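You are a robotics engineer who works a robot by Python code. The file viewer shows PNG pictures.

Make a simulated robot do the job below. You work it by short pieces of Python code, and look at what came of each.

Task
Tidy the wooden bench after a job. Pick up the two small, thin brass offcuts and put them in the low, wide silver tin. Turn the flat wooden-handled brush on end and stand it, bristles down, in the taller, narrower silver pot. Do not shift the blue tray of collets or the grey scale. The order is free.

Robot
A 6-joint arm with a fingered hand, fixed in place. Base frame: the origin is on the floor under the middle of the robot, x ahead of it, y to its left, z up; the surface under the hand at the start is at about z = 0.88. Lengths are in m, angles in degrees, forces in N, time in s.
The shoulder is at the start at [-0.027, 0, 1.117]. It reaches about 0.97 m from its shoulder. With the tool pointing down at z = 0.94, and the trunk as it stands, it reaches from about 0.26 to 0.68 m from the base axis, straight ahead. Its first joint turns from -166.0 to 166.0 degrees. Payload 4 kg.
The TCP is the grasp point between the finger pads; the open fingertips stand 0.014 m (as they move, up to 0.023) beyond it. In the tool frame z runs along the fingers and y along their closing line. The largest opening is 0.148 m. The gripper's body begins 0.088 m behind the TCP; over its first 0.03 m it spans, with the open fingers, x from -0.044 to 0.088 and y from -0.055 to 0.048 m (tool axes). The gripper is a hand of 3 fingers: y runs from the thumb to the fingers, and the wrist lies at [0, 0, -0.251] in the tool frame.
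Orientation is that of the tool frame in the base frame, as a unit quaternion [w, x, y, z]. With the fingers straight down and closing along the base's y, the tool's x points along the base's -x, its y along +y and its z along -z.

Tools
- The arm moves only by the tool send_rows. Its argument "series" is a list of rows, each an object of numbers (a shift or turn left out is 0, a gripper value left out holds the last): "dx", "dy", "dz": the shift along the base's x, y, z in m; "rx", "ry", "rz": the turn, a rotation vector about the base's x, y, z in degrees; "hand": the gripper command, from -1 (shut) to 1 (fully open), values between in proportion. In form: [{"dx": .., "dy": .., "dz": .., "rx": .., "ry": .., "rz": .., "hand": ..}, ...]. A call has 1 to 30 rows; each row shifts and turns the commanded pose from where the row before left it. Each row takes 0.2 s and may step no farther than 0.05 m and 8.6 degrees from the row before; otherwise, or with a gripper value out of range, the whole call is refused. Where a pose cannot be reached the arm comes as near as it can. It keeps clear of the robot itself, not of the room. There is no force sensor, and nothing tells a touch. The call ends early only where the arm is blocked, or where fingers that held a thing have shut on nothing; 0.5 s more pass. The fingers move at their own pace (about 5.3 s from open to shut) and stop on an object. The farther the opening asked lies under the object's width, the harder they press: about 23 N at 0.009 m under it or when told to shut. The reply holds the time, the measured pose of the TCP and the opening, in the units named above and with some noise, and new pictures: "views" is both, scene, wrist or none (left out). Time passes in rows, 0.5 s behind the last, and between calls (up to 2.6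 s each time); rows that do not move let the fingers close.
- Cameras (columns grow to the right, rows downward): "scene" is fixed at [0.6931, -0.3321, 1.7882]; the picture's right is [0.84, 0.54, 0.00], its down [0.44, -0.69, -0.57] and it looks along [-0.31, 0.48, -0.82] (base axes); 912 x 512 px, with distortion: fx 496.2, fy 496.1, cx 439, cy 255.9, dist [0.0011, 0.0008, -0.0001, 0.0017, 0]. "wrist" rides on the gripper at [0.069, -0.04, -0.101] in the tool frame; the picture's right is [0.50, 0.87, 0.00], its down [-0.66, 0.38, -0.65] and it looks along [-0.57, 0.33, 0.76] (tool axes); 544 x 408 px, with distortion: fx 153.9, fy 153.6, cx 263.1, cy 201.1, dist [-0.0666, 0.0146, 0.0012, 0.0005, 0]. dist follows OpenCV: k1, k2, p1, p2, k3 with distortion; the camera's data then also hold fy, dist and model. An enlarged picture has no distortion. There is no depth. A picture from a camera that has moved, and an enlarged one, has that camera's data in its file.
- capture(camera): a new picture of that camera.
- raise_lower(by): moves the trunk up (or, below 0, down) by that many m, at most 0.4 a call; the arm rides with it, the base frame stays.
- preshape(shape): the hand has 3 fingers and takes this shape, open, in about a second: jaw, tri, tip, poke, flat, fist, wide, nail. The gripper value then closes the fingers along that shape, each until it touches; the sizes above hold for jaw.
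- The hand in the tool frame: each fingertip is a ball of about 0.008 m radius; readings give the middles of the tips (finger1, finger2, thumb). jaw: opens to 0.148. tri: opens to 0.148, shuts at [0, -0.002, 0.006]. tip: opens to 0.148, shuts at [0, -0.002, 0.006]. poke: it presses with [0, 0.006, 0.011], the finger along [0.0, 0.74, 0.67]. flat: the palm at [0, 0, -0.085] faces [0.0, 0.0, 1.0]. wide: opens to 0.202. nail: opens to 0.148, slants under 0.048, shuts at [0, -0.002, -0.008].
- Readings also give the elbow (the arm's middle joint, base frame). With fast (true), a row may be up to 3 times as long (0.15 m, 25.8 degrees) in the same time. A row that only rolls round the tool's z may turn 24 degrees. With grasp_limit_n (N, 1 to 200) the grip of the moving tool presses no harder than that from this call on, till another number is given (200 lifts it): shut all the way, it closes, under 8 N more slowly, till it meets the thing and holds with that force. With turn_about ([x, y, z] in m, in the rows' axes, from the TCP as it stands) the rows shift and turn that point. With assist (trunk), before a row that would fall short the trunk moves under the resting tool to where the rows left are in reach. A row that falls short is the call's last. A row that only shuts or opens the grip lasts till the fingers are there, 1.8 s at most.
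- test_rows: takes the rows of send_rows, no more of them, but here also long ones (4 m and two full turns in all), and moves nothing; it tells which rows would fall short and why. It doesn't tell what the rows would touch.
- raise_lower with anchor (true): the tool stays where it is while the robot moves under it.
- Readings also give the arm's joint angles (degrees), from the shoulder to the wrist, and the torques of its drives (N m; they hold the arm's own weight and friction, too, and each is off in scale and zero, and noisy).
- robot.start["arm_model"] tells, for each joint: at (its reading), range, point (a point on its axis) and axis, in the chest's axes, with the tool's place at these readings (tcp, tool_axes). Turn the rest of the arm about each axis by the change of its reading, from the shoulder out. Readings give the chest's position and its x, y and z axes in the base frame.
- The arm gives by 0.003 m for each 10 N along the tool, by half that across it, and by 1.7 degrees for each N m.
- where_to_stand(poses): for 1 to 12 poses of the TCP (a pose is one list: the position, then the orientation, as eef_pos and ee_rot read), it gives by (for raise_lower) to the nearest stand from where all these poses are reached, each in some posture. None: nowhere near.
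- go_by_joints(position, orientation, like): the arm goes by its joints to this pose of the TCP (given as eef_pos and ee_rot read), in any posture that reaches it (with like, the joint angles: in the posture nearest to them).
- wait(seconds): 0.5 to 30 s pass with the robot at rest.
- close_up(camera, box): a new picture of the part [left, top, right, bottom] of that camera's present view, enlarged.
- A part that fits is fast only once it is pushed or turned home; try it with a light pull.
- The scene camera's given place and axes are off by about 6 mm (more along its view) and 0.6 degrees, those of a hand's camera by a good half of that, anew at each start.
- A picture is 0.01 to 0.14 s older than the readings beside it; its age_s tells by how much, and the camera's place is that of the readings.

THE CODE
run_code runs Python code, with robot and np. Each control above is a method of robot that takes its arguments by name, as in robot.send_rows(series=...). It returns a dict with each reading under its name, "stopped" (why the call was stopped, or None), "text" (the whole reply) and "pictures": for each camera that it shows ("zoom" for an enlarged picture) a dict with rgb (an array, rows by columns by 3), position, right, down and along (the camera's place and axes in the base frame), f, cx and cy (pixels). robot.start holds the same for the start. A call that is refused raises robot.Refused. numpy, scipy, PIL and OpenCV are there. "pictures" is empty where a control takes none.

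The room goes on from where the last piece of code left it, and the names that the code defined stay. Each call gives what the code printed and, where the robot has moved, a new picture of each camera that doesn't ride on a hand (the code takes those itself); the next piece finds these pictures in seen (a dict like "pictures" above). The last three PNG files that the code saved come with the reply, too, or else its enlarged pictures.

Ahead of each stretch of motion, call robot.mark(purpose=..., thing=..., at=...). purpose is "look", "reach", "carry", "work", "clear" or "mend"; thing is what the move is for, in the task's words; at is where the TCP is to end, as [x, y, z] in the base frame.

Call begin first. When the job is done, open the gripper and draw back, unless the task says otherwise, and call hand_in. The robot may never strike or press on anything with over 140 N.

Request:
begin()

```text
The code runs in /workdir/runs/start0.
t: 0.0
eef_pos: [0.2522, 0.4312, 1.2074]
ee_rot: [0.0, 0.0, 1.0, 0.0]
gripper_width: 0.148
shape: jaw
fingertips: [[0.0709, 0.0415, 0.0061], [-0.0708, 0.041, 0.0065], [-0.0005, -0.0822, 0.006]]
joint angles: [-62.2, 16.2, 0.0, 75.5, -7.2, 84.6, -27.4]
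joint torques: [-1.84, -15.98, 0.18, -6.75, -0.11, -0.41, 0.09]
elbow: [0.0876, 0.1258, 1.4549]
trunk travel left (down, up): [-0.267, 0.05]
chest position: [-0.0581, -0.0002, 1.1202]
chest axes: [[0.9901, 0.0, -0.1403], [0.0, 1.0, 0.0], [0.1403, 0.0, 0.9901]]
at 0 s; pictures: scene
```

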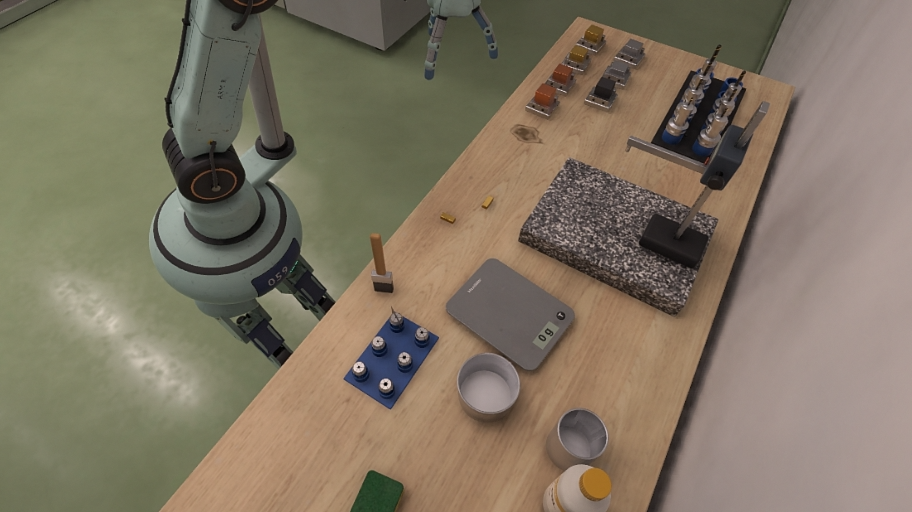

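```python
print(robot.start.keys())
print(robot.start['text'])
print(robot.start['arm_model'])
p=robot.start['pictures']['scene']
print({k:v for k,v in p.items() if k!='rgb'})
from PIL import Image
def save(r,name):
    Image.fromarray(r['rgb']).save(name)
z1=robot.close_up(camera='scene',box=[420,175,520,245])['pictures']['zoom']; save(z1,'z1.png')
z2=robot.close_up(camera='scene',box=[320,220,450,310])['pictures']['zoom']; save(z2,'z2.png')
z3=robot.close_up(camera='scene',box=[430,330,670,512])['pictures']['zoom']; save(z3,'z3.png')
for z in (z1,z2,z3): print(z['rgb'].shape,{k:v for k,v in z.items() if k!='rgb'})
```

```text
dict_keys(['stopped', 'text', 't', 'eef_pos', 'ee_rot', 'gripper_width', 'shape', 'fingertips', 'joint angles', 'joint torques', 'elbow', 'trunk travel left (down, up)', 'chest position', 'chest axes', 'pictures', 'arm_model'])
t: 0.0
eef_pos: [0.2522, 0.4312, 1.2074]
ee_rot: [0.0, 0.0, 1.0, 0.0]
gripper_width: 0.148
shape: jaw
fingertips: [[0.0709, 0.0415, 0.0061], [-0.0708, 0.041, 0.0065], [-0.0005, -0.0822, 0.006]]
joint angles: [-62.2, 16.2, 0.0, 75.5, -7.2, 84.6, -27.4]
joint torques: [-1.84, -15.98, 0.18, -6.75, -0.11, -0.41, 0.09]
elbow: [0.0876, 0.1258, 1.4549]
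trunk travel left (down, up): [-0.267, 0.05]
chest position: [-0.0581, -0.0002, 1.1202]
chest axes: [[0.9901, 0.0, -0.1403], [0.0, 1.0, 0.0], [0.1403, 0.0, 0.9901]]
{'at': [-62.17, 16.21, 0.0, 75.49, -7.17, 84.56, -27.39], 'range': [[-164.0, 164.0], [-84.0, 118.0], [0.0, 0.0], [2.0, 147.0], [-164.0, 164.0], [-115.0, 115.0], [-172.0, 172.0]], 'point': [[0.03, 0.0, -0.1675], [0.03, 0.0, 0.0], [0.0446, 0.0277, 0.1079], [0.0958, 0.1247, 0.3489], [0.148, 0.2235, 0.3836], [0.2577, 0.4312, 0.3767], [0.2675, 0.4312, 0.3074]], 'axis': [[0.0, 0.0, -1.0], [-0.8843, 0.4669, 0.0], [0.0, 0.0, 0.0], [-0.8843, 0.4669, 0.0], [0.4667, 0.8839, -0.0296], [-0.8791, 0.46, -0.1248], [0.1405, 0.0, -0.9901]], 'slides': [False, False, False, False, False, False, False], 'tcp': [0.2929, 0.4312, 0.1285], 'tool_axes': [[-0.9901, 0.0, -0.1405], [0.0, 1.0, 0.0], [0.1405, 0.0, -0.9901]]}
{'position': array([ 0.6931, -0.3321,  1.7882]), 'right': array([0.8443, 0.5358, 0.    ]), 'down': array([ 0.4404, -0.6941, -0.5695]), 'along': array([-0.3051,  0.4808, -0.822 ]), 'f': 496.2, 'cx': 439.0, 'cy': 255.9, 'fy': 496.1, 'dist': array([ 0.0011,  0.0008, -0.0001,  0.0017,  0.    ]), 'model': 'radial', 'age_s': 0.104}
(514, 912, 3) {'position': array([ 0.6931, -0.3321,  1.7882]), 'right': array([0.8443, 0.5358, 0.    ]), 'down': array([ 0.4404, -0.6941, -0.5695]), 'along': array([-0.3051,  0.4808, -0.822 ]), 'f': 3642.1, 'cx': 228.8, 'cy': 594.0, 'age_s': 0.104}
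(514, 912, 3) {'position': array([ 0.6931, -0.3321,  1.7882]), 'right': array([0.8443, 0.5358, 0.    ]), 'down': array([ 0.4404, -0.6941, -0.5695]), 'along': array([-0.3051,  0.4808, -0.822 ]), 'f': 2828.6, 'cx': 764.0, 'cy': 204.9, 'age_s': 0.104}
(514, 912, 3) {'position': array([ 0.6931, -0.3321,  1.7882]), 'right': array([0.8443, 0.5358, 0.    ]), 'down': array([ 0.4404, -0.6941, -0.5695]), 'along': array([-0.3051,  0.4808, -0.822 ]), 'f': 1399.6, 'cx': 144.0, 'cy': -208.8, 'age_s': 0.104}
at 0 s; pictures: z1.png, z2.png, z3.png
```

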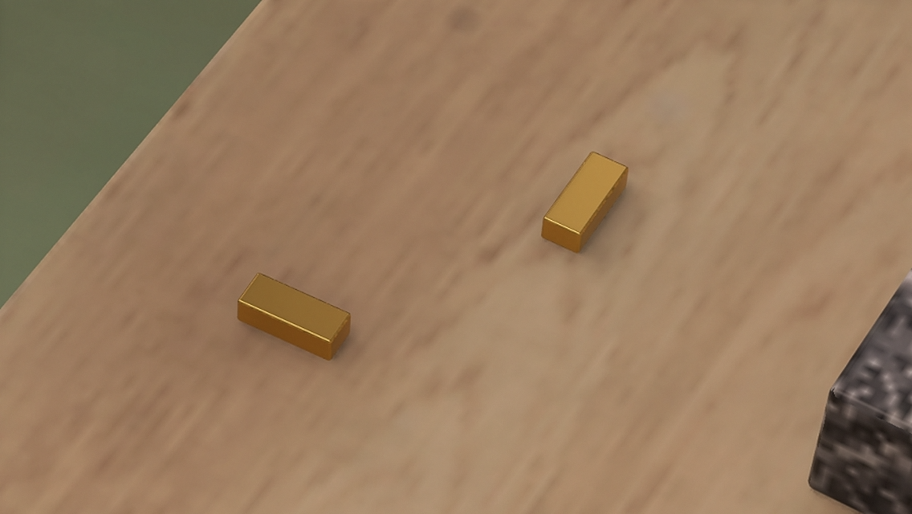

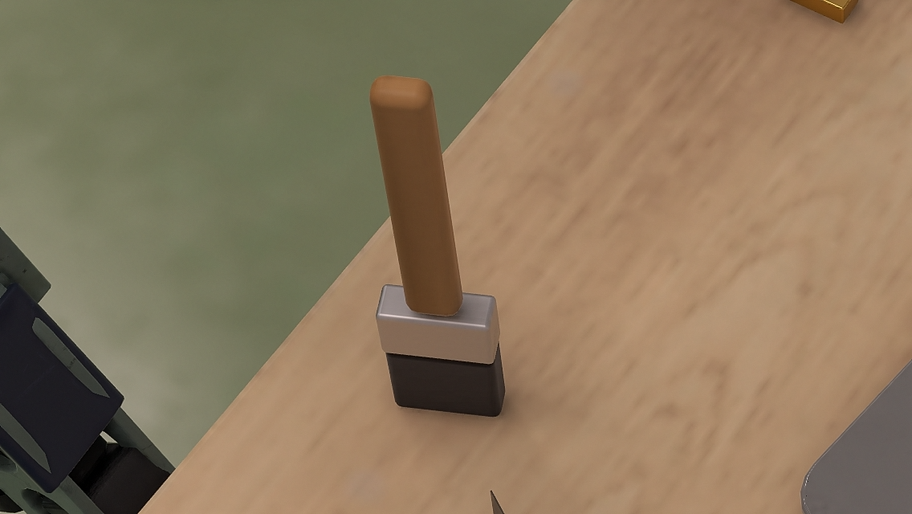

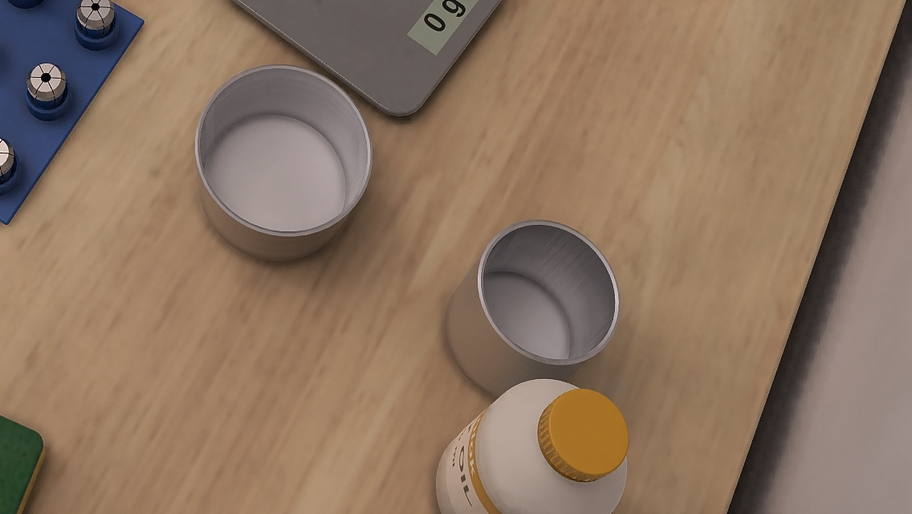

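```python
import cv2
def ray(p,u,v):
    if 'dist' in p and p.get('dist') is not None:
        K=np.array([[p['f'],0,p['cx']],[0,p.get('fy',p['f']),p['cy']],[0,0,1]])
        x,y=cv2.undistortPointsIter(np.array([[[u,v]]],float),K,np.array(p['dist'],float),None,None,(3,100,1e-9))[0,0]
    else:
        x,y=(u-p['cx'])/p['f'],(v-p['cy'])/p['f']
    d=np.array(p['along'])+x*np.array(p['right'])+y*np.array(p['down'])
    return np.array(p['position']),d/np.linalg.norm(d)
def hit(p,u,v,z):
    o,d=ray(p,u,v); return o+d*(z-o[2])/d[2]
def proj(p,P):
    P=np.atleast_2d(P)-np.array(p['position'])
    c=np.stack([P@np.array(p['right']),P@np.array(p['down']),P@np.array(p['along'])],1)
    K=np.array([[p['f'],0,p['cx']],[0,p.get('fy',p['f']),p['cy']],[0,0,1]])
    d=np.array(p['dist'],float) if p.get('dist') is not None else np.zeros(5)
    return cv2.projectPoints(c,np.zeros(3),np.zeros(3),K,d)[0][:,0]
np.set_printoptions(precision=4,suppress=True)
Z=0.88
print('A bottom',[hit(z1,*q,Z) for q in [(238,319),(331,360),(349,333)]])
print('A top',[hit(z1,*q,Z+.008) for q in [(239,300),(331,341),(350,313),(259,273)]])
print('B bottom',[hit(z1,*q,Z) for q in [(542,236),(579,253),(627,185)]])
print('B top',[hit(z1,*q,Z+.008) for q in [(543,218),(580,234),(628,167),(593,152)]])
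print('brush bottom',[hit(z2,*q,Z) for q in [(396,406),(499,417),(505,392)]])
for z in (0.98,1.0,1.02,1.04): print(z,hit(z2,402,88,z))
print('edge',[hit(z2,*q,Z) for q in [(140,512),(573,2)]])
z4=robot.close_up(camera='scene',box=[335,295,450,415])['pictures']['zoom']; save(z4,'z4.png')
z5=robot.close_up(camera='scene',box=[445,340,535,430])['pictures']['zoom']; save(z5,'z5.png')
z6=robot.close_up(camera='scene',box=[530,395,630,490])['pictures']['zoom']; save(z6,'z6.png')
```

```text
A bottom [array([0.3011, 0.2911, 0.88  ]), array([0.335 , 0.2928, 0.88  ]), array([0.3341, 0.3053, 0.88  ])]
A top [array([0.3007, 0.2924, 0.888 ]), array([0.3341, 0.2938, 0.888 ]), array([0.3333, 0.3068, 0.888 ]), array([0.3001, 0.3052, 0.888 ])]
B bottom [array([0.3661, 0.3735, 0.88  ]), array([0.3798, 0.3736, 0.88  ]), array([0.3789, 0.4075, 0.88  ])]
B top [array([0.3655, 0.374 , 0.888 ]), array([0.3789, 0.3745, 0.888 ]), array([0.3782, 0.408 , 0.888 ]), array([0.3653, 0.4076, 0.888 ])]
brush bottom [array([0.2891, 0.0488, 0.88  ]), array([0.3243, 0.0655, 0.88  ]), array([0.3199, 0.0755, 0.88  ])]
0.98 [0.2565 0.1142 0.98  ]
1.0 [0.2673 0.1031 1.    ]
1.02 [0.2781 0.0921 1.02  ]
1.04 [0.2889 0.0811 1.04  ]
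edge [array([ 0.2373, -0.0369,  0.88  ]), array([0.2354, 0.2427, 0.88  ])]
at 0 s; pictures: z4.png, z5.png, z6.png
```

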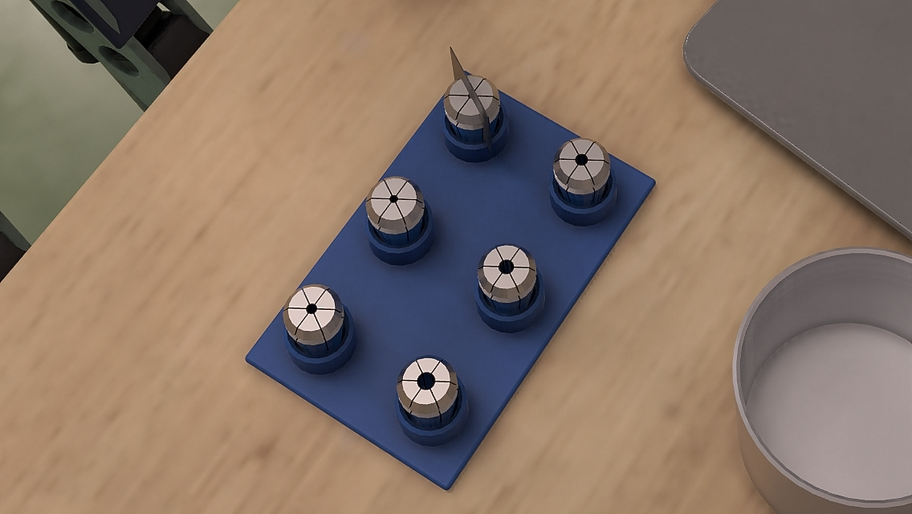

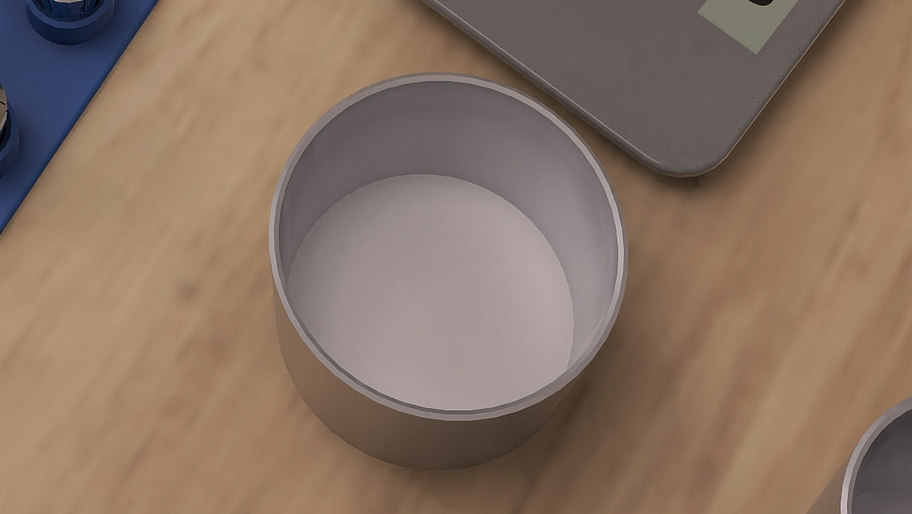

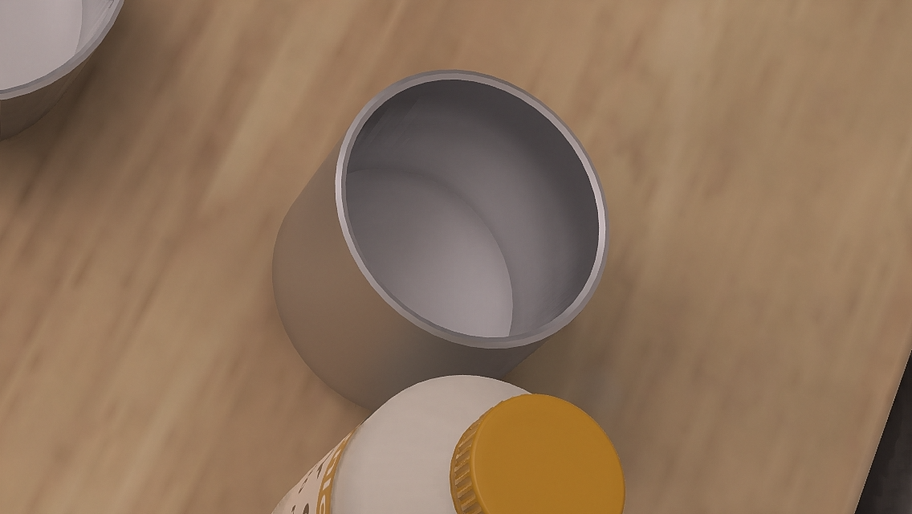

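```python
from scipy.optimize import least_squares
def fitcyl(p,rim,base,x0):
    def f(x):
        r=[np.linalg.norm(hit(p,*q,x[3])[:2]-x[:2])-x[2] for q in rim]
        r+=[np.linalg.norm(hit(p,*q,Z)[:2]-x[:2])-x[2] for q in base]
        return r
    s=least_squares(f,x0); return s.x,np.abs(s.fun).max()
print('tin',fitcyl(z5,[(435,72),(269,235),(628,255),(465,421),(330,110),(570,125),(320,355),(580,372)],[(435,470),(350,446),(300,395),(520,441)],[.55,0,.055,.95]))
print('pot',fitcyl(z6,[(450,70),(335,185),(608,225),(500,349),(375,98),(560,120),(380,293),(575,315)],[(273,270),(285,325),(320,378),(360,405)],[.7,0,.045,.98]))
sc=robot.start['pictures']['scene']
for z in (1.0,1.03,1.06,1.09): print('cap',z,hit(z3,588,430,z), 'body',hit(z3,545,465,z-0.05))
print('scale',[hit(sc,*q,Z+.015) for q in [(446,307),(492,258),(576,312),(531,369)]])
print('tray',[hit(sc,*q,Z+.005) for q in [(345,378),(391,407),(438,338),(396,312)]])
print('granite',[hit(sc,*q,Z) for q in [(520,240),(675,314)]], hit(sc,523,228,Z+.05),hit(sc,570,159,Z+.05))
# brush: fit verticality
b0=(hit(z2,396,406,Z)+hit(z2,505,392,Z))/2
print(b0)
for z in (1.05,1.06,1.07,1.08): print(z,hit(z2,402,88,z))
for z in (.92,.93,.94,.95): print(z,[hit(z2,*q,z) for q in [(382,286),(496,296),(490,328),(377,316)]])
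z7=robot.close_up(camera='scene',box=[340,226,425,298])['pictures']['zoom']; save(z7,'z7.png')
z8=robot.close_up(camera='scene',box=[500,80,800,330])['pictures']['zoom']; save(z8,'z8.png')
z9=robot.close_up(camera='scene',box=[400,0,520,90])['pictures']['zoom']; save(z9,'z9.png')
```

```text
tin (array([ 0.5963, -0.0148,  0.056 ,  0.9311]), np.float64(0.0025598352959666157))
pot (array([ 0.7687, -0.0256,  0.0397,  0.9793]), np.float64(0.0007028746189390936))
cap 1.0 [ 0.8124 -0.0888  1.    ] body [ 0.8069 -0.1026  0.95  ]
cap 1.03 [ 0.8079 -0.0981  1.03  ] body [ 0.8028 -0.1108  0.98  ]
cap 1.06 [ 0.8033 -0.1073  1.06  ] body [ 0.7988 -0.119   1.01  ]
cap 1.09 [ 0.7988 -0.1166  1.09  ] body [ 0.7947 -0.1272  1.04  ]
scale [array([0.4417, 0.0907, 0.895 ]), array([0.4622, 0.2476, 0.895 ]), array([0.6703, 0.2222, 0.895 ]), array([0.6476, 0.0638, 0.895 ])]
tray [array([ 0.3582, -0.1367,  0.885 ]), array([ 0.4638, -0.1349,  0.885 ]), array([0.4625, 0.0275, 0.885 ]), array([0.3584, 0.0305, 0.885 ])]
granite [array([0.488, 0.335, 0.88 ]), array([0.8432, 0.3361, 0.88  ])] [0.4899 0.331  0.93  ] [0.4897 0.5823 0.93  ]
[0.3045 0.0622 0.88  ]
1.05 [0.2943 0.0755 1.05  ]
1.06 [0.2997 0.07   1.06  ]
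1.07 [0.3051 0.0645 1.07  ]
1.08 [0.3105 0.059  1.08  ]
0.92 [array([0.2721, 0.0703, 0.92  ]), array([0.3099, 0.0891, 0.92  ]), array([0.3161, 0.0767, 0.92  ]), array([0.2784, 0.0589, 0.92  ])]
0.93 [array([0.277 , 0.0656, 0.93  ]), array([0.3143, 0.0842, 0.93  ]), array([0.3204, 0.072 , 0.93  ]), array([0.2832, 0.0544, 0.93  ])]
0.94 [array([0.2818, 0.061 , 0.94  ]), array([0.3187, 0.0794, 0.94  ]), array([0.3248, 0.0673, 0.94  ]), array([0.288 , 0.0499, 0.94  ])]
0.95 [array([0.2867, 0.0564, 0.95  ]), array([0.3231, 0.0745, 0.95  ]), array([0.3291, 0.0625, 0.95  ]), array([0.2927, 0.0454, 0.95  ])]
at 0 s; pictures: z7.png, z8.png, z9.png
```

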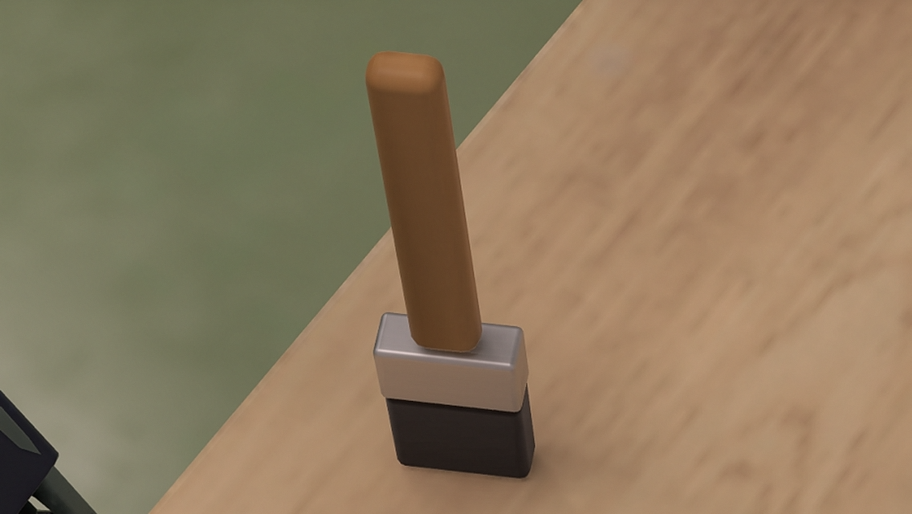

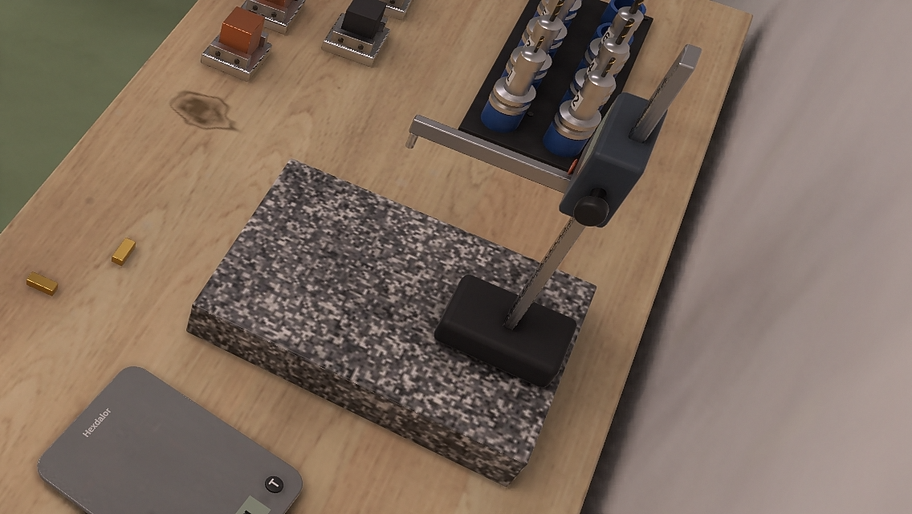

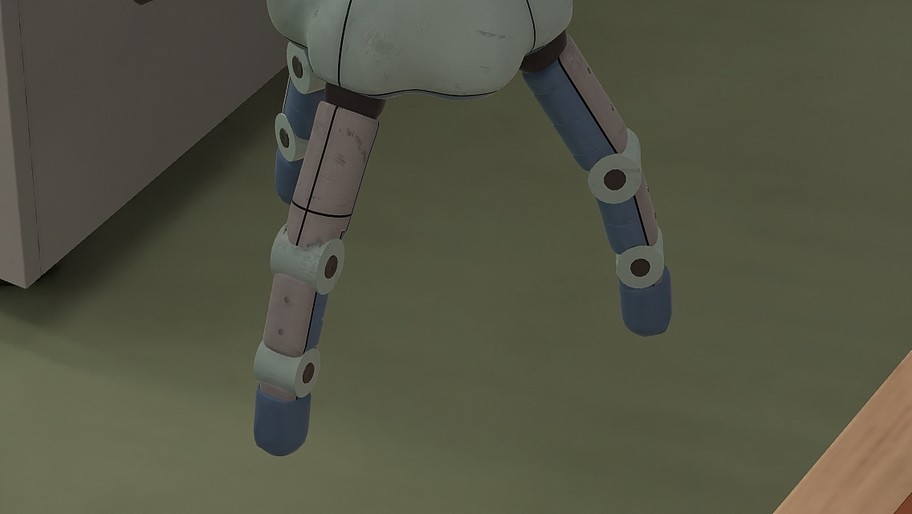

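```python
from scipy.spatial.transform import Rotation as Rot
def q2R(q): return Rot.from_quat([q[1],q[2],q[3],q[0]])
def R2q(R):
    x,y,z,w=R.as_quat(); return [float(w),float(x),float(y),float(z)]
R0=q2R([0,0,1,0])
def ori(yaw,tilt=0,tdir=0):
    # tool down, yawed; then leaned so fingers point toward azimuth tdir by tilt
    ax=np.array([np.sin(np.radians(tdir)),-np.cos(np.radians(tdir)),0])
    return Rot.from_rotvec(ax*np.radians(tilt))*Rot.from_euler('z',yaw,degrees=True)*R0
r=robot.capture(camera='wrist'); w0=r['pictures']['wrist']
print({k:v for k,v in w0.items() if k!='rgb'})
Image.fromarray(w0['rgb']).resize((1088,816),Image.LANCZOS).save('w0.png')
for t in (0,10,20,30,45):
    a=[0.769,-0.026,1.06]+R2q(ori(0,t)); b=[0.769,-0.026,1.18]+R2q(ori(0,t)); c=[0.305,0.063,1.05]+R2q(ori(26,t,26));d=[0.305,0.063,1.12]+R2q(ori(26,t,26))
    print(t,ori(0,t).apply([0,0,1]))
    for ps in ([a,b],[c,d],[a,b,c,d]):
        print('   ',robot.where_to_stand(poses=ps)['text'])
```

```text
{'position': array([0.1824, 0.3921, 1.307 ]), 'right': array([-0.5011,  0.8654,  0.0007]), 'down': array([0.6548, 0.3787, 0.6541]), 'along': array([ 0.5658,  0.3283, -0.7564]), 'f': 153.9, 'cx': 263.1, 'cy': 201.1, 'fy': 153.6, 'dist': array([-0.0666,  0.0146,  0.0012,  0.0005,  0.    ]), 'model': 'radial', 'age_s': 0.042}
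0 [ 0.  0. -1.]
    by: None
    by: 0.0
    by: None
10 [ 0.1736  0.     -0.9848]
    by: None
    by: 0.0
    by: None
20 [ 0.342   0.     -0.9397]
    by: None
    by: 0.0
    by: None
30 [ 0.5    0.    -0.866]
    by: None
    by: -0.1
    by: None
45 [ 0.7071  0.     -0.7071]
    by: 0.0
    by: -0.1
    by: None
at 0 s; pictures: scene, w0.png
```

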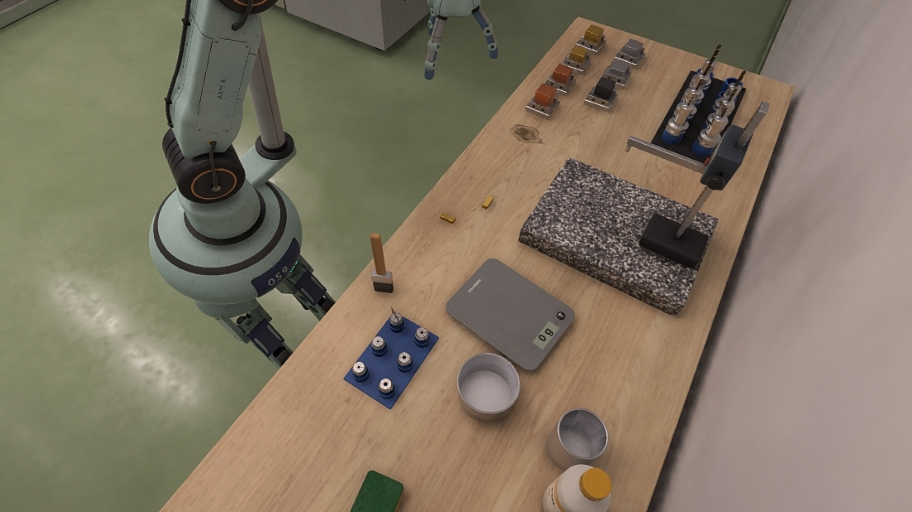

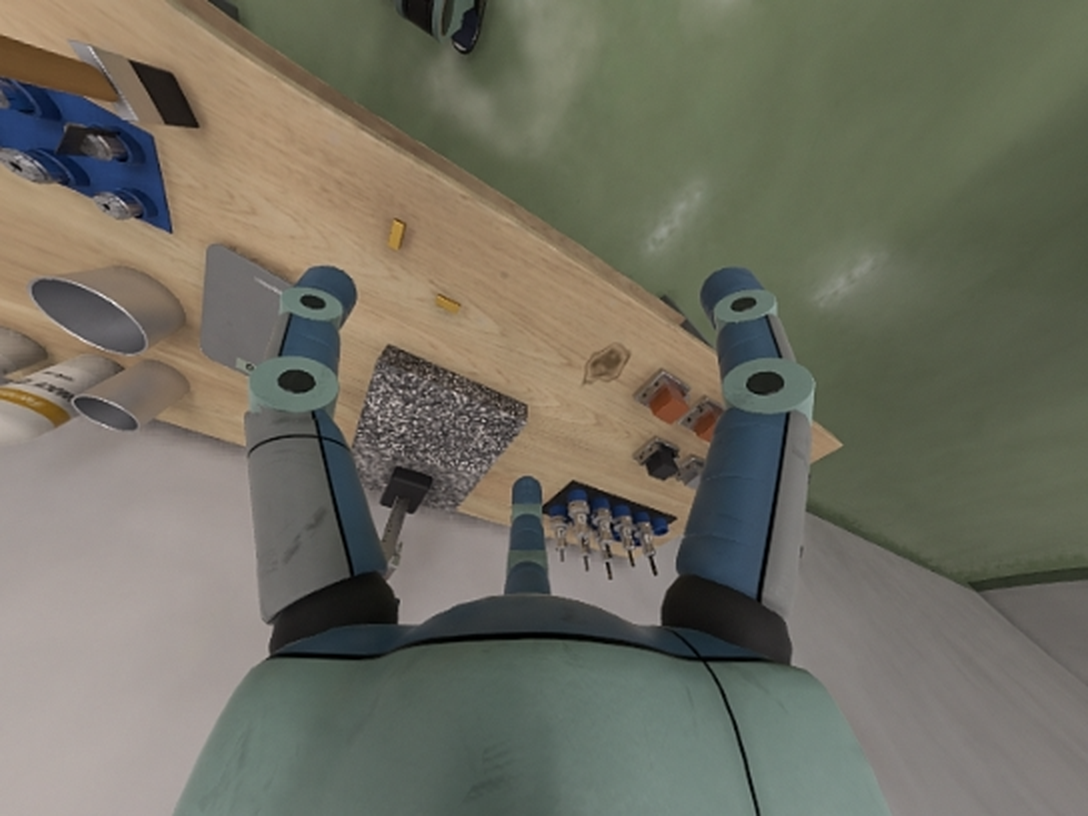

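```python
wa=robot.close_up(camera='wrist',box=[165,98,257,167])['pictures']['zoom']; save(wa,'wa.png')
wb=robot.close_up(camera='wrist',box=[0,0,160,120])['pictures']['zoom']; save(wb,'wb.png')
wc=robot.close_up(camera='wrist',box=[0,115,140,225])['pictures']['zoom']; save(wc,'wc.png')
for z in (wa,wb,wc): print(z['rgb'].shape,{k:v for k,v in z.items() if k!='rgb'})
```

```text
(410, 544, 3) {'position': array([0.1824, 0.3921, 1.307 ]), 'right': array([-0.5011,  0.8654,  0.0007]), 'down': array([0.6548, 0.3787, 0.6541]), 'along': array([ 0.5658,  0.3283, -0.7564]), 'f': 841.9, 'cx': 572.1, 'cy': 597.3, 'age_s': 0.042}
(410, 544, 3) {'position': array([0.1824, 0.3921, 1.307 ]), 'right': array([-0.5011,  0.8654,  0.0007]), 'down': array([0.6548, 0.3787, 0.6541]), 'along': array([ 0.5658,  0.3283, -0.7564]), 'f': 470.5, 'cx': 862.8, 'cy': 670.3, 'age_s': 0.042}
(410, 544, 3) {'position': array([0.1824, 0.3921, 1.307 ]), 'right': array([-0.5011,  0.8654,  0.0007]), 'down': array([0.6548, 0.3787, 0.6541]), 'along': array([ 0.5658,  0.3283, -0.7564]), 'f': 527.2, 'cx': 972.2, 'cy': 322.2, 'age_s': 0.042}
at 0 s; pictures: wa.png, wb.png, wc.png
```

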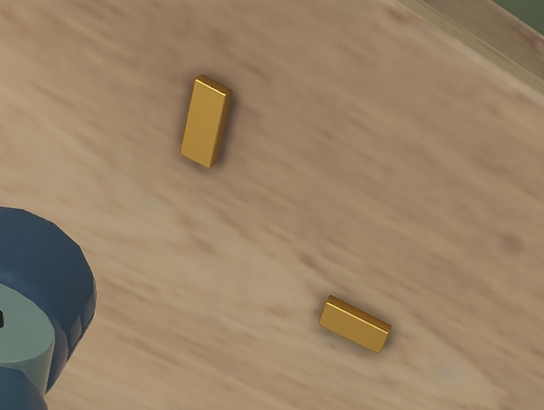

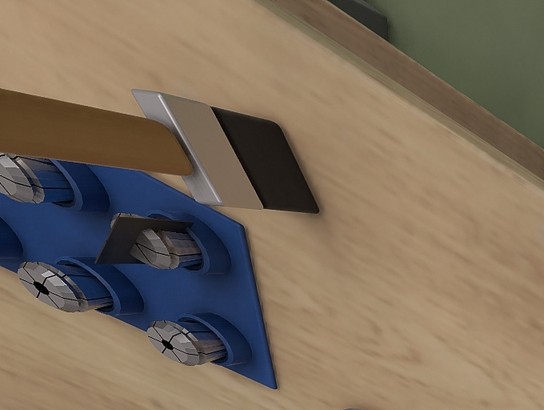

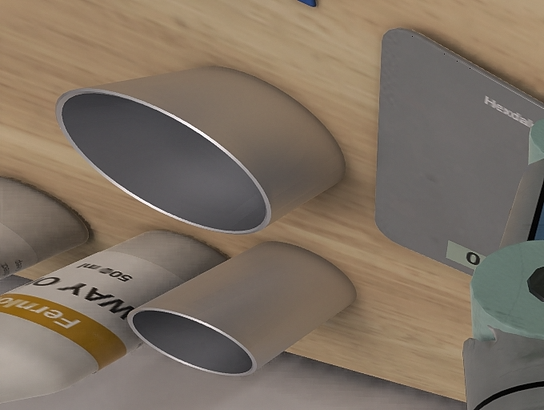

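```python
def tri(obs):
    A=np.zeros((3,3));b=np.zeros(3);rs=[]
    for p,u,v in obs:
        o,d=ray(p,u,v);M=np.eye(3)-np.outer(d,d);A+=M;b+=M@o;rs.append((o,M))
    P=np.linalg.solve(A,b);return P,[round(float(np.linalg.norm(M@(P-o))),4) for o,M in rs]
pairs={'A1':[(z1,239,300),(wa,196,79)],'A2':[(z1,331,341),(wa,180.5,153.5)],'A3':[(z1,350,313),(wa,210.5,168)],'A4':[(z1,259,273),(wa,228,94.5)],
'B1':[(z1,543,218),(wa,327,302)],'B2':[(z1,580,234),(wa,319,323.5)],'B3':[(z1,628,167),(wa,380,353)],'B4':[(z1,593,152),(wa,389,332)],
'tr1':[(z4,656,181),(wb,276,389)],'br':[(z2,505,392),(wb,319,213)]}
for k,o in pairs.items(): print(k,*tri(o),hit(*o[1],0.888))
print('tin',fitcyl(wc,[(55,108),(100,89),(200,130),(272,218),(240,234),(130,193),(80,150)],[(230,68),(300,103),(346,165)],[.55,0,.055,.95]))
print('pot',fitcyl(wc,[(127,317),(155,306),(220,328),(257,367),(235,376),(165,355)],[(275,241),(325,260),(356,297)],[.7,0,.045,.98]))
tips=q2R(robot.start['ee_rot']).apply(robot.start['fingertips'])+robot.start['eef_pos']
print(proj(z9,tips)); print(proj(w0,tips)*2)
```

```text
A1 [0.3119 0.2866 0.9029] [0.0065, 0.0065] [0.3221 0.2868 0.888 ]
A2 [0.3441 0.288  0.9027] [0.0059, 0.0059] [0.355  0.2879 0.888 ]
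A3 [0.3433 0.3008 0.9029] [0.006, 0.006] [0.3542 0.3012 0.888 ]
A4 [0.3111 0.2995 0.9025] [0.0064, 0.0064] [0.321  0.3002 0.888 ]
B1 [0.3747 0.3656 0.9049] [0.0053, 0.0053] [0.3872 0.3681 0.888 ]
B2 [0.3874 0.366  0.9046] [0.0049, 0.0049] [0.4    0.3683 0.888 ]
B3 [0.3867 0.3979 0.9056] [0.0045, 0.0045] [0.3994 0.4014 0.888 ]
B4 [0.3741 0.3976 0.9055] [0.0046, 0.0046] [0.3863 0.4011 0.888 ]
tr1 [0.4691 0.0324 0.8883] [0.0058, 0.0058] [0.474  0.0355 0.888 ]
br [0.3296 0.0752 0.8884] [0.0071, 0.0071] [0.3354 0.0793 0.888 ]
tin (array([0.5584, 0.0302, 0.0483, 0.9929]), np.float64(0.021085232453157167))
pot (array([0.7351, 0.0068, 0.0388, 1.0037]), np.float64(0.020842832683489423))
[[334.7152 218.1547]
 [678.3085 345.0107]
 [316.5399 462.5334]]
[[723.6959 292.0601]
 [524.2199 489.31  ]
 [322.3029 292.0408]]
at 0 s; pictures: none, as the robot has not moved
```

```python
from PIL import ImageDraw
def draw(p,pts=(),balls=(),lines=(),scale=1):
    im=Image.fromarray(p['rgb']); 
    if scale!=1: im=im.resize((int(im.width*scale),int(im.height*scale)),Image.LANCZOS)
    d=ImageDraw.Draw(im)
    S=lambda uv:(np.array(uv)+.5)*scale-.5
    for P in pts:
        u,v=S(proj(p,P)[0]); d.line([u-4,v,u+4,v],fill='red'); d.line([u,v-4,u,v+4],fill='red')
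    for P in balls:
        n=P-p['position']; L=np.linalg.norm(n); n=n/L; a=np.cross(n,[0.3,.1,1]);a/=np.linalg.norm(a);b=np.cross(n,a)
        t=np.linspace(0,2*np.pi,40); uv=S(proj(p,P+.008*(np.outer(np.cos(t),a)+np.outer(np.sin(t),b))))
        d.line([tuple(x) for x in uv],fill='red')
    for Ls in lines:
        uv=S(proj(p,np.array(Ls))); d.line([tuple(x) for x in uv],fill='lime')
    return im
ims=[];ft=[]
for u,v in proj(w0,tips):
    z=robot.close_up(camera='wrist',box=[int(u-45),int(v-34),int(u+45),int(v+34)])['pictures']['zoom']; ft.append(z); ims.append(draw(z,balls=tips))
W=Image.new('RGB',(544*3,410)); [W.paste(im,(544*i,0)) for i,im in enumerate(ims)]; W.save('ft.png')
print([proj(z,t) for z,t in zip(ft,tips)])
draw(z9,balls=tips).save('z9.png')
```

```text
[array([[267.5207, 211.7166]]), array([[272.814 , 205.0284]]), array([[282.6218, 212.0023]])]
at 0 s; pictures: ft.png, z9.png
```

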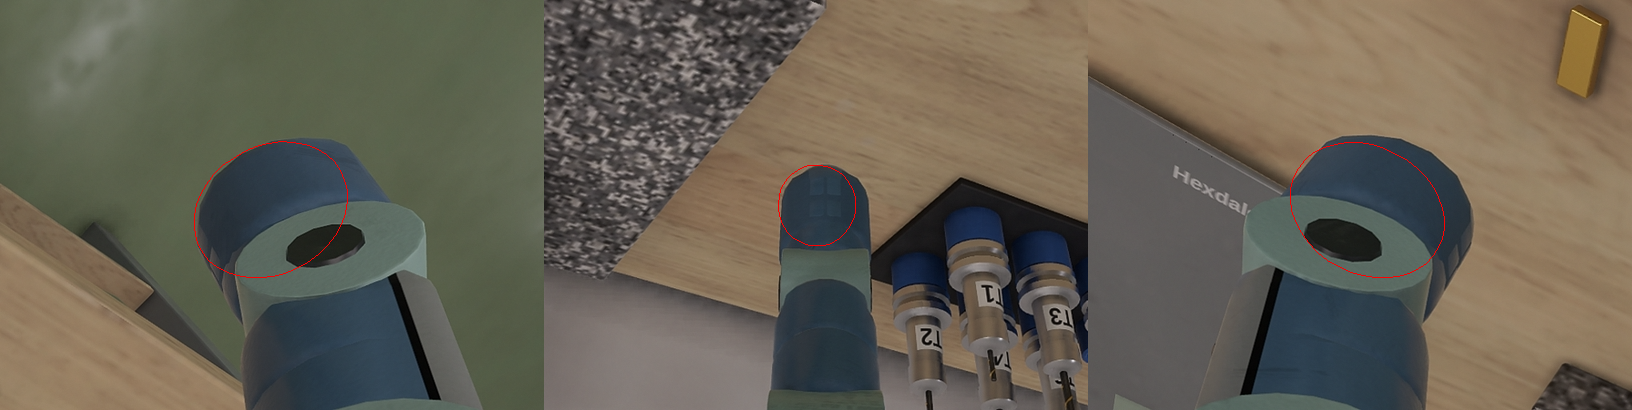

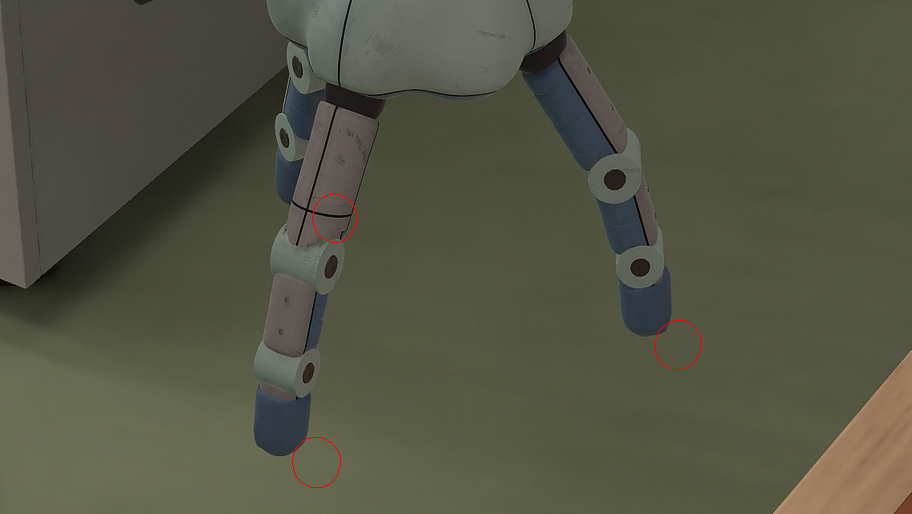

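```python
def corr(p,x):
    q=dict(p); M=np.stack([p['right'],p['down'],p['along']],1)
    M2=M@Rot.from_rotvec(x[3:6]).as_matrix()
    q['position']=np.array(p['position'])+M@x[:3]; q['right'],q['down'],q['along']=M2.T
    return q
def iss(p): return p['position'][2]>1.7
CAL=np.zeros(12)
def C(p,cal=None):
    cal=CAL if cal is None else cal
    return corr(p,cal[:6] if iss(p) else cal[6:12])
known=[(z9,281,429,tips[2]),(z9,647,311,tips[1]),(z9,297,182,tips[0]),(ft[0],283,213,tips[0]),(ft[1],280,207,tips[1]),(ft[2],293,211,tips[2])]
def rres(p,u,v,P):
    o,d=ray(p,u,v); e=P-o; return e-d*(e@d)
def BA(level=()):
    global CAL,PTS
    ks=list(pairs); x0=np.concatenate([CAL]+[tri([(C(p),u,v) for p,u,v in pairs[k]])[0] for k in ks])
    def f(x):
        r=[x[:3]/np.array([.005,.005,.008]),x[3:6]/np.radians(.5),x[6:9]/.003,x[9:12]/np.radians(.3)]
        for p,u,v,P in known: r.append(rres(C(p,x),u,v,P)/.001)
        for i,k in enumerate(ks):
            for p,u,v in pairs[k]:
                P=x[12+3*i:15+3*i]; s=.0005 if iss(p) else .0004+.0015*np.linalg.norm(P-p['position'])
                r.append(rres(C(p,x),u,v,P)/s)
        for g in level:
            zs=np.array([x[14+3*ks.index(k)] for k in g]); r.append((zs-zs.mean())/.0003)
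        return np.concatenate(r)
    s=least_squares(f,x0,x_scale=.001); CAL=s.x[:12]; PTS={k:s.x[12+3*i:15+3*i] for i,k in enumerate(ks)}
    print('cost',s.cost,'scene',CAL[:3],np.degrees(CAL[3:6]),'wrist',CAL[6:9],np.degrees(CAL[9:]))
    for k in ks: print(k,PTS[k])
LV=[['A1','A2','A3','A4','B1','B2','B3','B4']]
BA(LV)
def vert(p,top,uv):
    s=least_squares(lambda z:proj(C(p),[top[0],top[1],z[0]])[0]-np.array(uv),[.88]);return s.x[0]
print('table',vert(z1,PTS['A1'],(238,319)),vert(z1,PTS['A2'],(331,360)),vert(z1,PTS['B2'],(579,253)))
AM=robot.start['arm_model']
def fk(q,st,full=False):
    T=np.eye(4);pts=[]
    for i in range(7):
        a=np.array(AM['axis'][i]);p=np.array(AM['point'][i]); pts.append(T[:3,:3]@p+T[:3,3])
        if not a.any(): continue
        R=Rot.from_rotvec(a/np.linalg.norm(a)*np.radians(q[i]-AM['at'][i])).as_matrix()
        M=np.eye(4);M[:3,:3]=R;M[:3,3]=p-R@p;T=T@M
    Cx=np.array(st['chest axes']).T;cp=np.array(st['chest position'])
    P=Cx@(T[:3,:3]@AM['tcp']+T[:3,3])+cp; R=Cx@T[:3,:3]@np.array(AM['tool_axes']).T
    if full: return [Cx@p+cp for p in pts]
    return P,Rot.from_matrix(R)
print(fk(AM['at'],robot.start)[0],R2q(fk(AM['at'],robot.start)[1]))
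def ik(P,R,q0,st):
    def f(q):
        p,r=fk(q,st);return np.concatenate([(p-P)*100,(r*R.inv()).as_rotvec()*30,(q-q0)*1e-4])
    s=least_squares(f,np.array(q0,float));return s.x,np.abs(s.fun[:6]).max()
```

```text
cost 2.5403134352383208 scene [0.0017 0.0013 0.0068] [-0.4033  0.5872  0.0933] wrist [-0.0014 -0.      0.0003] [ 0.1126 -0.0507 -0.0217]
A1 [0.3208 0.286  0.892 ]
A2 [0.3535 0.2874 0.892 ]
A3 [0.3527 0.3002 0.892 ]
A4 [0.3202 0.2988 0.8919]
B1 [0.3849 0.3663 0.892 ]
B2 [0.398  0.3667 0.892 ]
B3 [0.3975 0.3995 0.892 ]
B4 [0.3848 0.3992 0.892 ]
tr1 [0.4773 0.03   0.8838]
br [0.3374 0.0735 0.883 ]
table 0.882607736438378 0.8826133300025432 0.8827457838454098
[0.2499 0.431  1.2063] [9.900899261277118e-05, 0.0, 0.9999999950986097, 0.0]
at 0 s; pictures: none, as the robot has not moved
```

```python
from scipy.spatial.transform import Slerp
ST=robot.start
cmdP=np.array(ST['eef_pos']);cmdR=q2R(ST['ee_rot']);cmdH=1.0
def hv(w): return 2*w/0.148-1
def plan(wps,v=0.04,w=7.0,blend=0.06,P0=None,Rr=None,ramp=2.0):
    Ps=[cmdP if P0 is None else np.array(P0)];Rs=[cmdR if Rr is None else Rr]
    for P,R in wps: Ps.append(np.array(P,float));Rs.append(Rs[-1] if R is None else R)
    L=[max(np.linalg.norm(Ps[i+1]-Ps[i])/v,np.degrees((Rs[i+1]*Rs[i].inv()).magnitude())/w,1e-3) for i in range(len(wps))]
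    s=np.concatenate([[0],np.cumsum(L)]);sl=Slerp(s,Rot.concatenate(Rs));Ps=np.array(Ps)
    def at(t):
        b=min(blend/v,t,s[-1]-t);ts=np.clip(np.linspace(t-b,t+b,21),0,s[-1])
        return np.stack([np.interp(ts,s,Ps[:,i]) for i in range(3)],1).mean(0),sl(ts).mean()
    n=int(np.ceil(s[-1]+ramp));k=np.arange(n)+.5
    sp=np.minimum(1,np.minimum(k,n-k)/ramp);ts=np.cumsum(sp)/sp.sum()*s[-1]
    return [at(min(t,s[-1])) for t in ts]
def torows(path,hand=None):
    rows=[];P,R=cmdP,cmdR
    for i,(p,r) in enumerate(path):
        d=p-P;rv=np.degrees((r*R.inv()).as_rotvec())
        row=dict(zip(['dx','dy','dz','rx','ry','rz'],[float(x) for x in (*d,*rv)]))
        if hand is not None:
            h=hand(i,len(path)) if callable(hand) else hand
            if h is not None: row['hand']=float(h)
        rows.append(row);P,R=p,r
    return rows
def show(r):
    print('t',r['t'],'stopped',r['stopped'],'pos',r['eef_pos'],'cmd',cmdP,'rot err',np.degrees((q2R(r['ee_rot'])*cmdR.inv()).as_rotvec()),'w',r['gripper_width'],'\n tips',r['fingertips'],'\n q',r['joint angles'],'tau',r['joint torques'],'trunk',r['trunk travel left (down, up)'])
def go(path,hand=None,**kw):
    global cmdP,cmdR,ST
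    ST=robot.send_rows(series=torows(path,hand),**kw);cmdP,cmdR=path[-1]
    show(ST)
    if ST['stopped']: print(ST['text'])
    return ST
def test(path): print(len(path),robot.test_rows(series=torows(path))['text'])
A=np.mean([PTS['A%d'%i] for i in (1,2,3,4)],0)
path=plan([([A[0],A[1],0.95],ori(2.5))]);test(path)
robot.mark(purpose='reach',thing='first brass offcut',at=[float(A[0]),float(A[1]),0.89])
r=robot.preshape(shape='nail');print(r['text'])
r=go(path,hv(0.036),views='wrist');print(r['text'])
w1=r['pictures']['wrist'];draw(w1,scale=2).save('w1.png')
u,v=proj(C(sc),cmdP+[0,0,.02])[0]
s1=robot.close_up(camera='scene',box=[int(u-90),int(v-55),int(u+90),int(v+55)])['pictures']['zoom'];save(s1,'s1.png')
```

```text
10 every row is in reach
fingertips at the last pose, as now bent (base frame): [[0.263, 0.331, 0.944], [0.405, 0.337, 0.944], [0.34, 0.211, 0.944]]
t: 0.9
eef_pos: [0.2522, 0.4312, 1.2074]
ee_rot: [0.0, 0.0, 1.0, 0.0]
gripper_width: 0.148
shape: nail
fingertips: [[0.0709, 0.0415, 0.0061], [-0.0708, 0.041, 0.0065], [-0.0005, -0.0822, 0.006]]
joint angles: [-62.2, 16.2, 0.0, 75.5, -7.2, 84.6, -27.4]
joint torques: [-1.71, -16.05, 0.16, -6.56, -0.11, -0.35, 0.08]
elbow: [0.0876, 0.1258, 1.4549]
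trunk travel left (down, up): [-0.267, 0.05]
chest position: [-0.0581, -0.0002, 1.1202]
chest axes: [[0.9901, 0.0, -0.1403], [0.0, 1.0, 0.0], [0.1403, 0.0, 0.9901]]
t 3.4 stopped None pos [0.3344, 0.2919, 0.9498] cmd [0.3368 0.2931 0.95  ] rot err [-0.0025  0.1145 -0.2085] w 0.0369 
 tips [[0.0222, 0.0135, -0.008], [-0.0218, 0.0127, -0.0082], [-0.0004, -0.0286, -0.0066]] 
 q [-40.1, 21.1, 0.0, 110.7, -7.6, 42.3, -46.9] tau [-1.03, -16.69, 0.3, -5.37, -0.15, -0.34, 0.1] trunk [-0.267, 0.05]
t: 3.4
eef_pos: [0.3344, 0.2919, 0.9498]
ee_rot: [-0.001, -0.02, 1.0, 0.0]
gripper_width: 0.0369
shape: nail
fingertips: [[0.0222, 0.0135, -0.008], [-0.0218, 0.0127, -0.0082], [-0.0004, -0.0286, -0.0066]]
joint angles: [-40.1, 21.1, 0.0, 110.7, -7.6, 42.3, -46.9]
joint torques: [-1.03, -16.69, 0.3, -5.37, -0.15, -0.34, 0.1]
elbow: [0.1477, 0.1096, 1.4318]
joints allow a turn about the tool's z of: [220.0, -120.0]
trunk travel left (down, up): [-0.267, 0.05]
chest position: [-0.0581, -0.0001, 1.1202]
chest axes: [[0.9901, 0.0, -0.1403], [0.0, 1.0, -0.0001], [0.1403, 0.0001, 0.9901]]
at 3 s; pictures: scene, w1.png, s1.png
```

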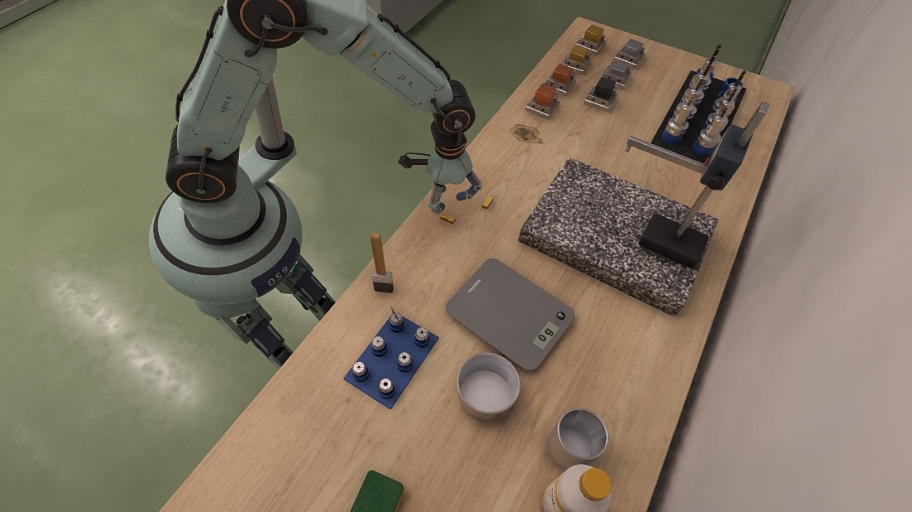

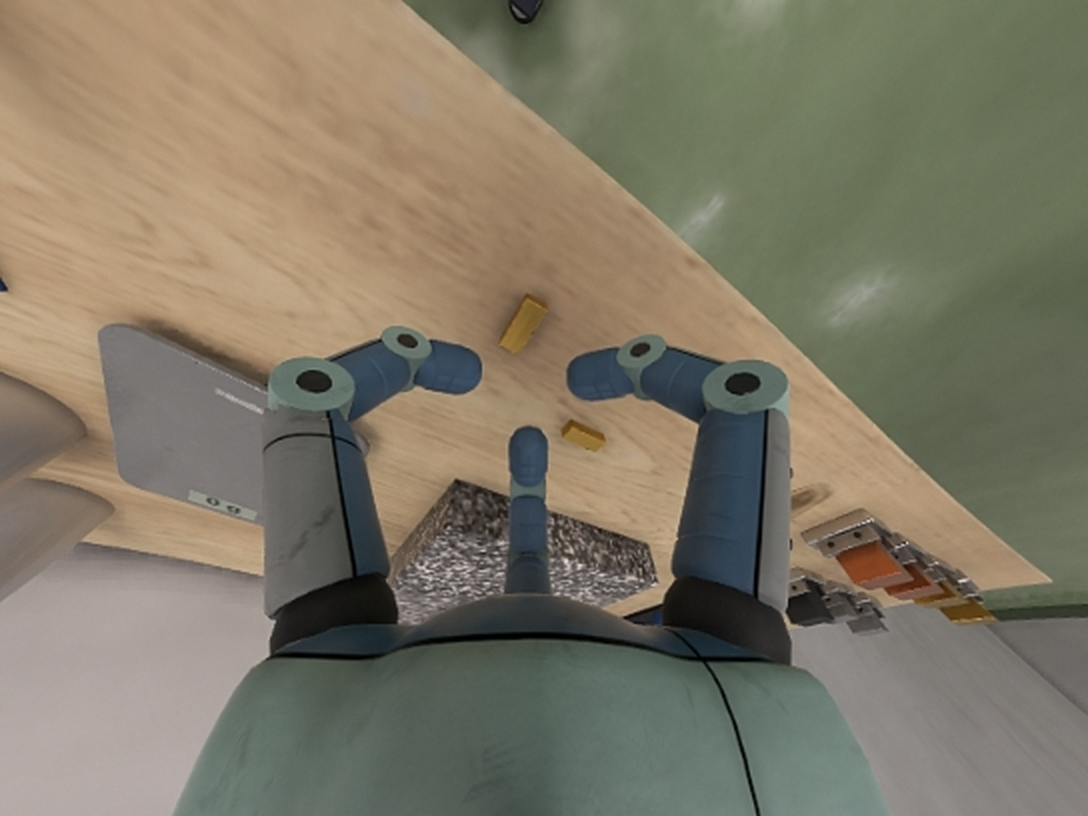

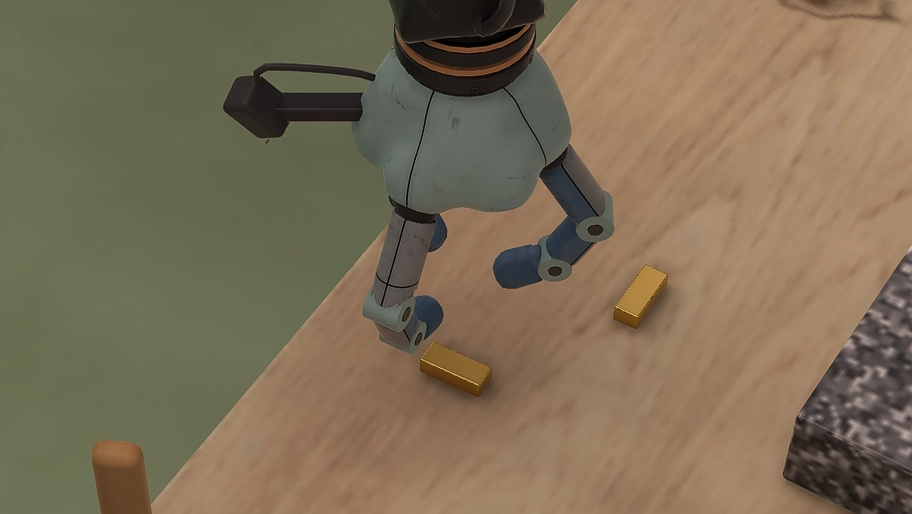

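```python
def cu(cam,P,half=45,ref=None):
    ref=ref if ref is not None else (sc if cam=='scene' else robot.capture(camera='wrist')['pictures']['wrist'])
    u,v=proj(C(ref),P)[0];H,Wd=ref['rgb'].shape[:2];hh=half*H/Wd
    u=np.clip(u,half,Wd-half);v=np.clip(v,hh,H-hh)
    return robot.close_up(camera=cam,box=[int(u-half),int(v-hh),int(u+half),int(v+hh)])['pictures']['zoom']
for i in range(4):
    r=robot.capture(camera='wrist');print(r.get('eef_pos'),r.get('ee_rot'),r.get('fingertips'),r['pictures']['wrist']['position'],r.get('t'))
B=np.mean([PTS['B%d'%i] for i in (1,2,3,4)],0)
w1a=cu('wrist',A);w1b=cu('wrist',B)
draw(C(w1a),pts=[PTS['A%d'%i] for i in (1,2,3,4)],scale=2).save('w1a.png')
draw(C(w1b),pts=[PTS['B%d'%i] for i in (1,2,3,4)],scale=2).save('w1b.png')
def tipsW(r): return q2R(r['ee_rot']).apply(r['fingertips'])+r['eef_pos']
s1=cu('scene',cmdP+[0,0,-.01],45);draw(C(s1),balls=tipsW(ST)).save('s1.png')
print(proj(C(s1),tipsW(ST)))
```

```text
None None None [0.2677 0.2505 1.0505] None
None None None [0.2677 0.2505 1.0505] None
None None None [0.2677 0.2505 1.0505] None
None None None [0.2677 0.2505 1.0505] None
[[392.563  130.0523]
 [567.0614 208.3762]
 [387.4259 301.8074]]
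at 3 s; pictures: w1a.png, w1b.png, s1.png
```

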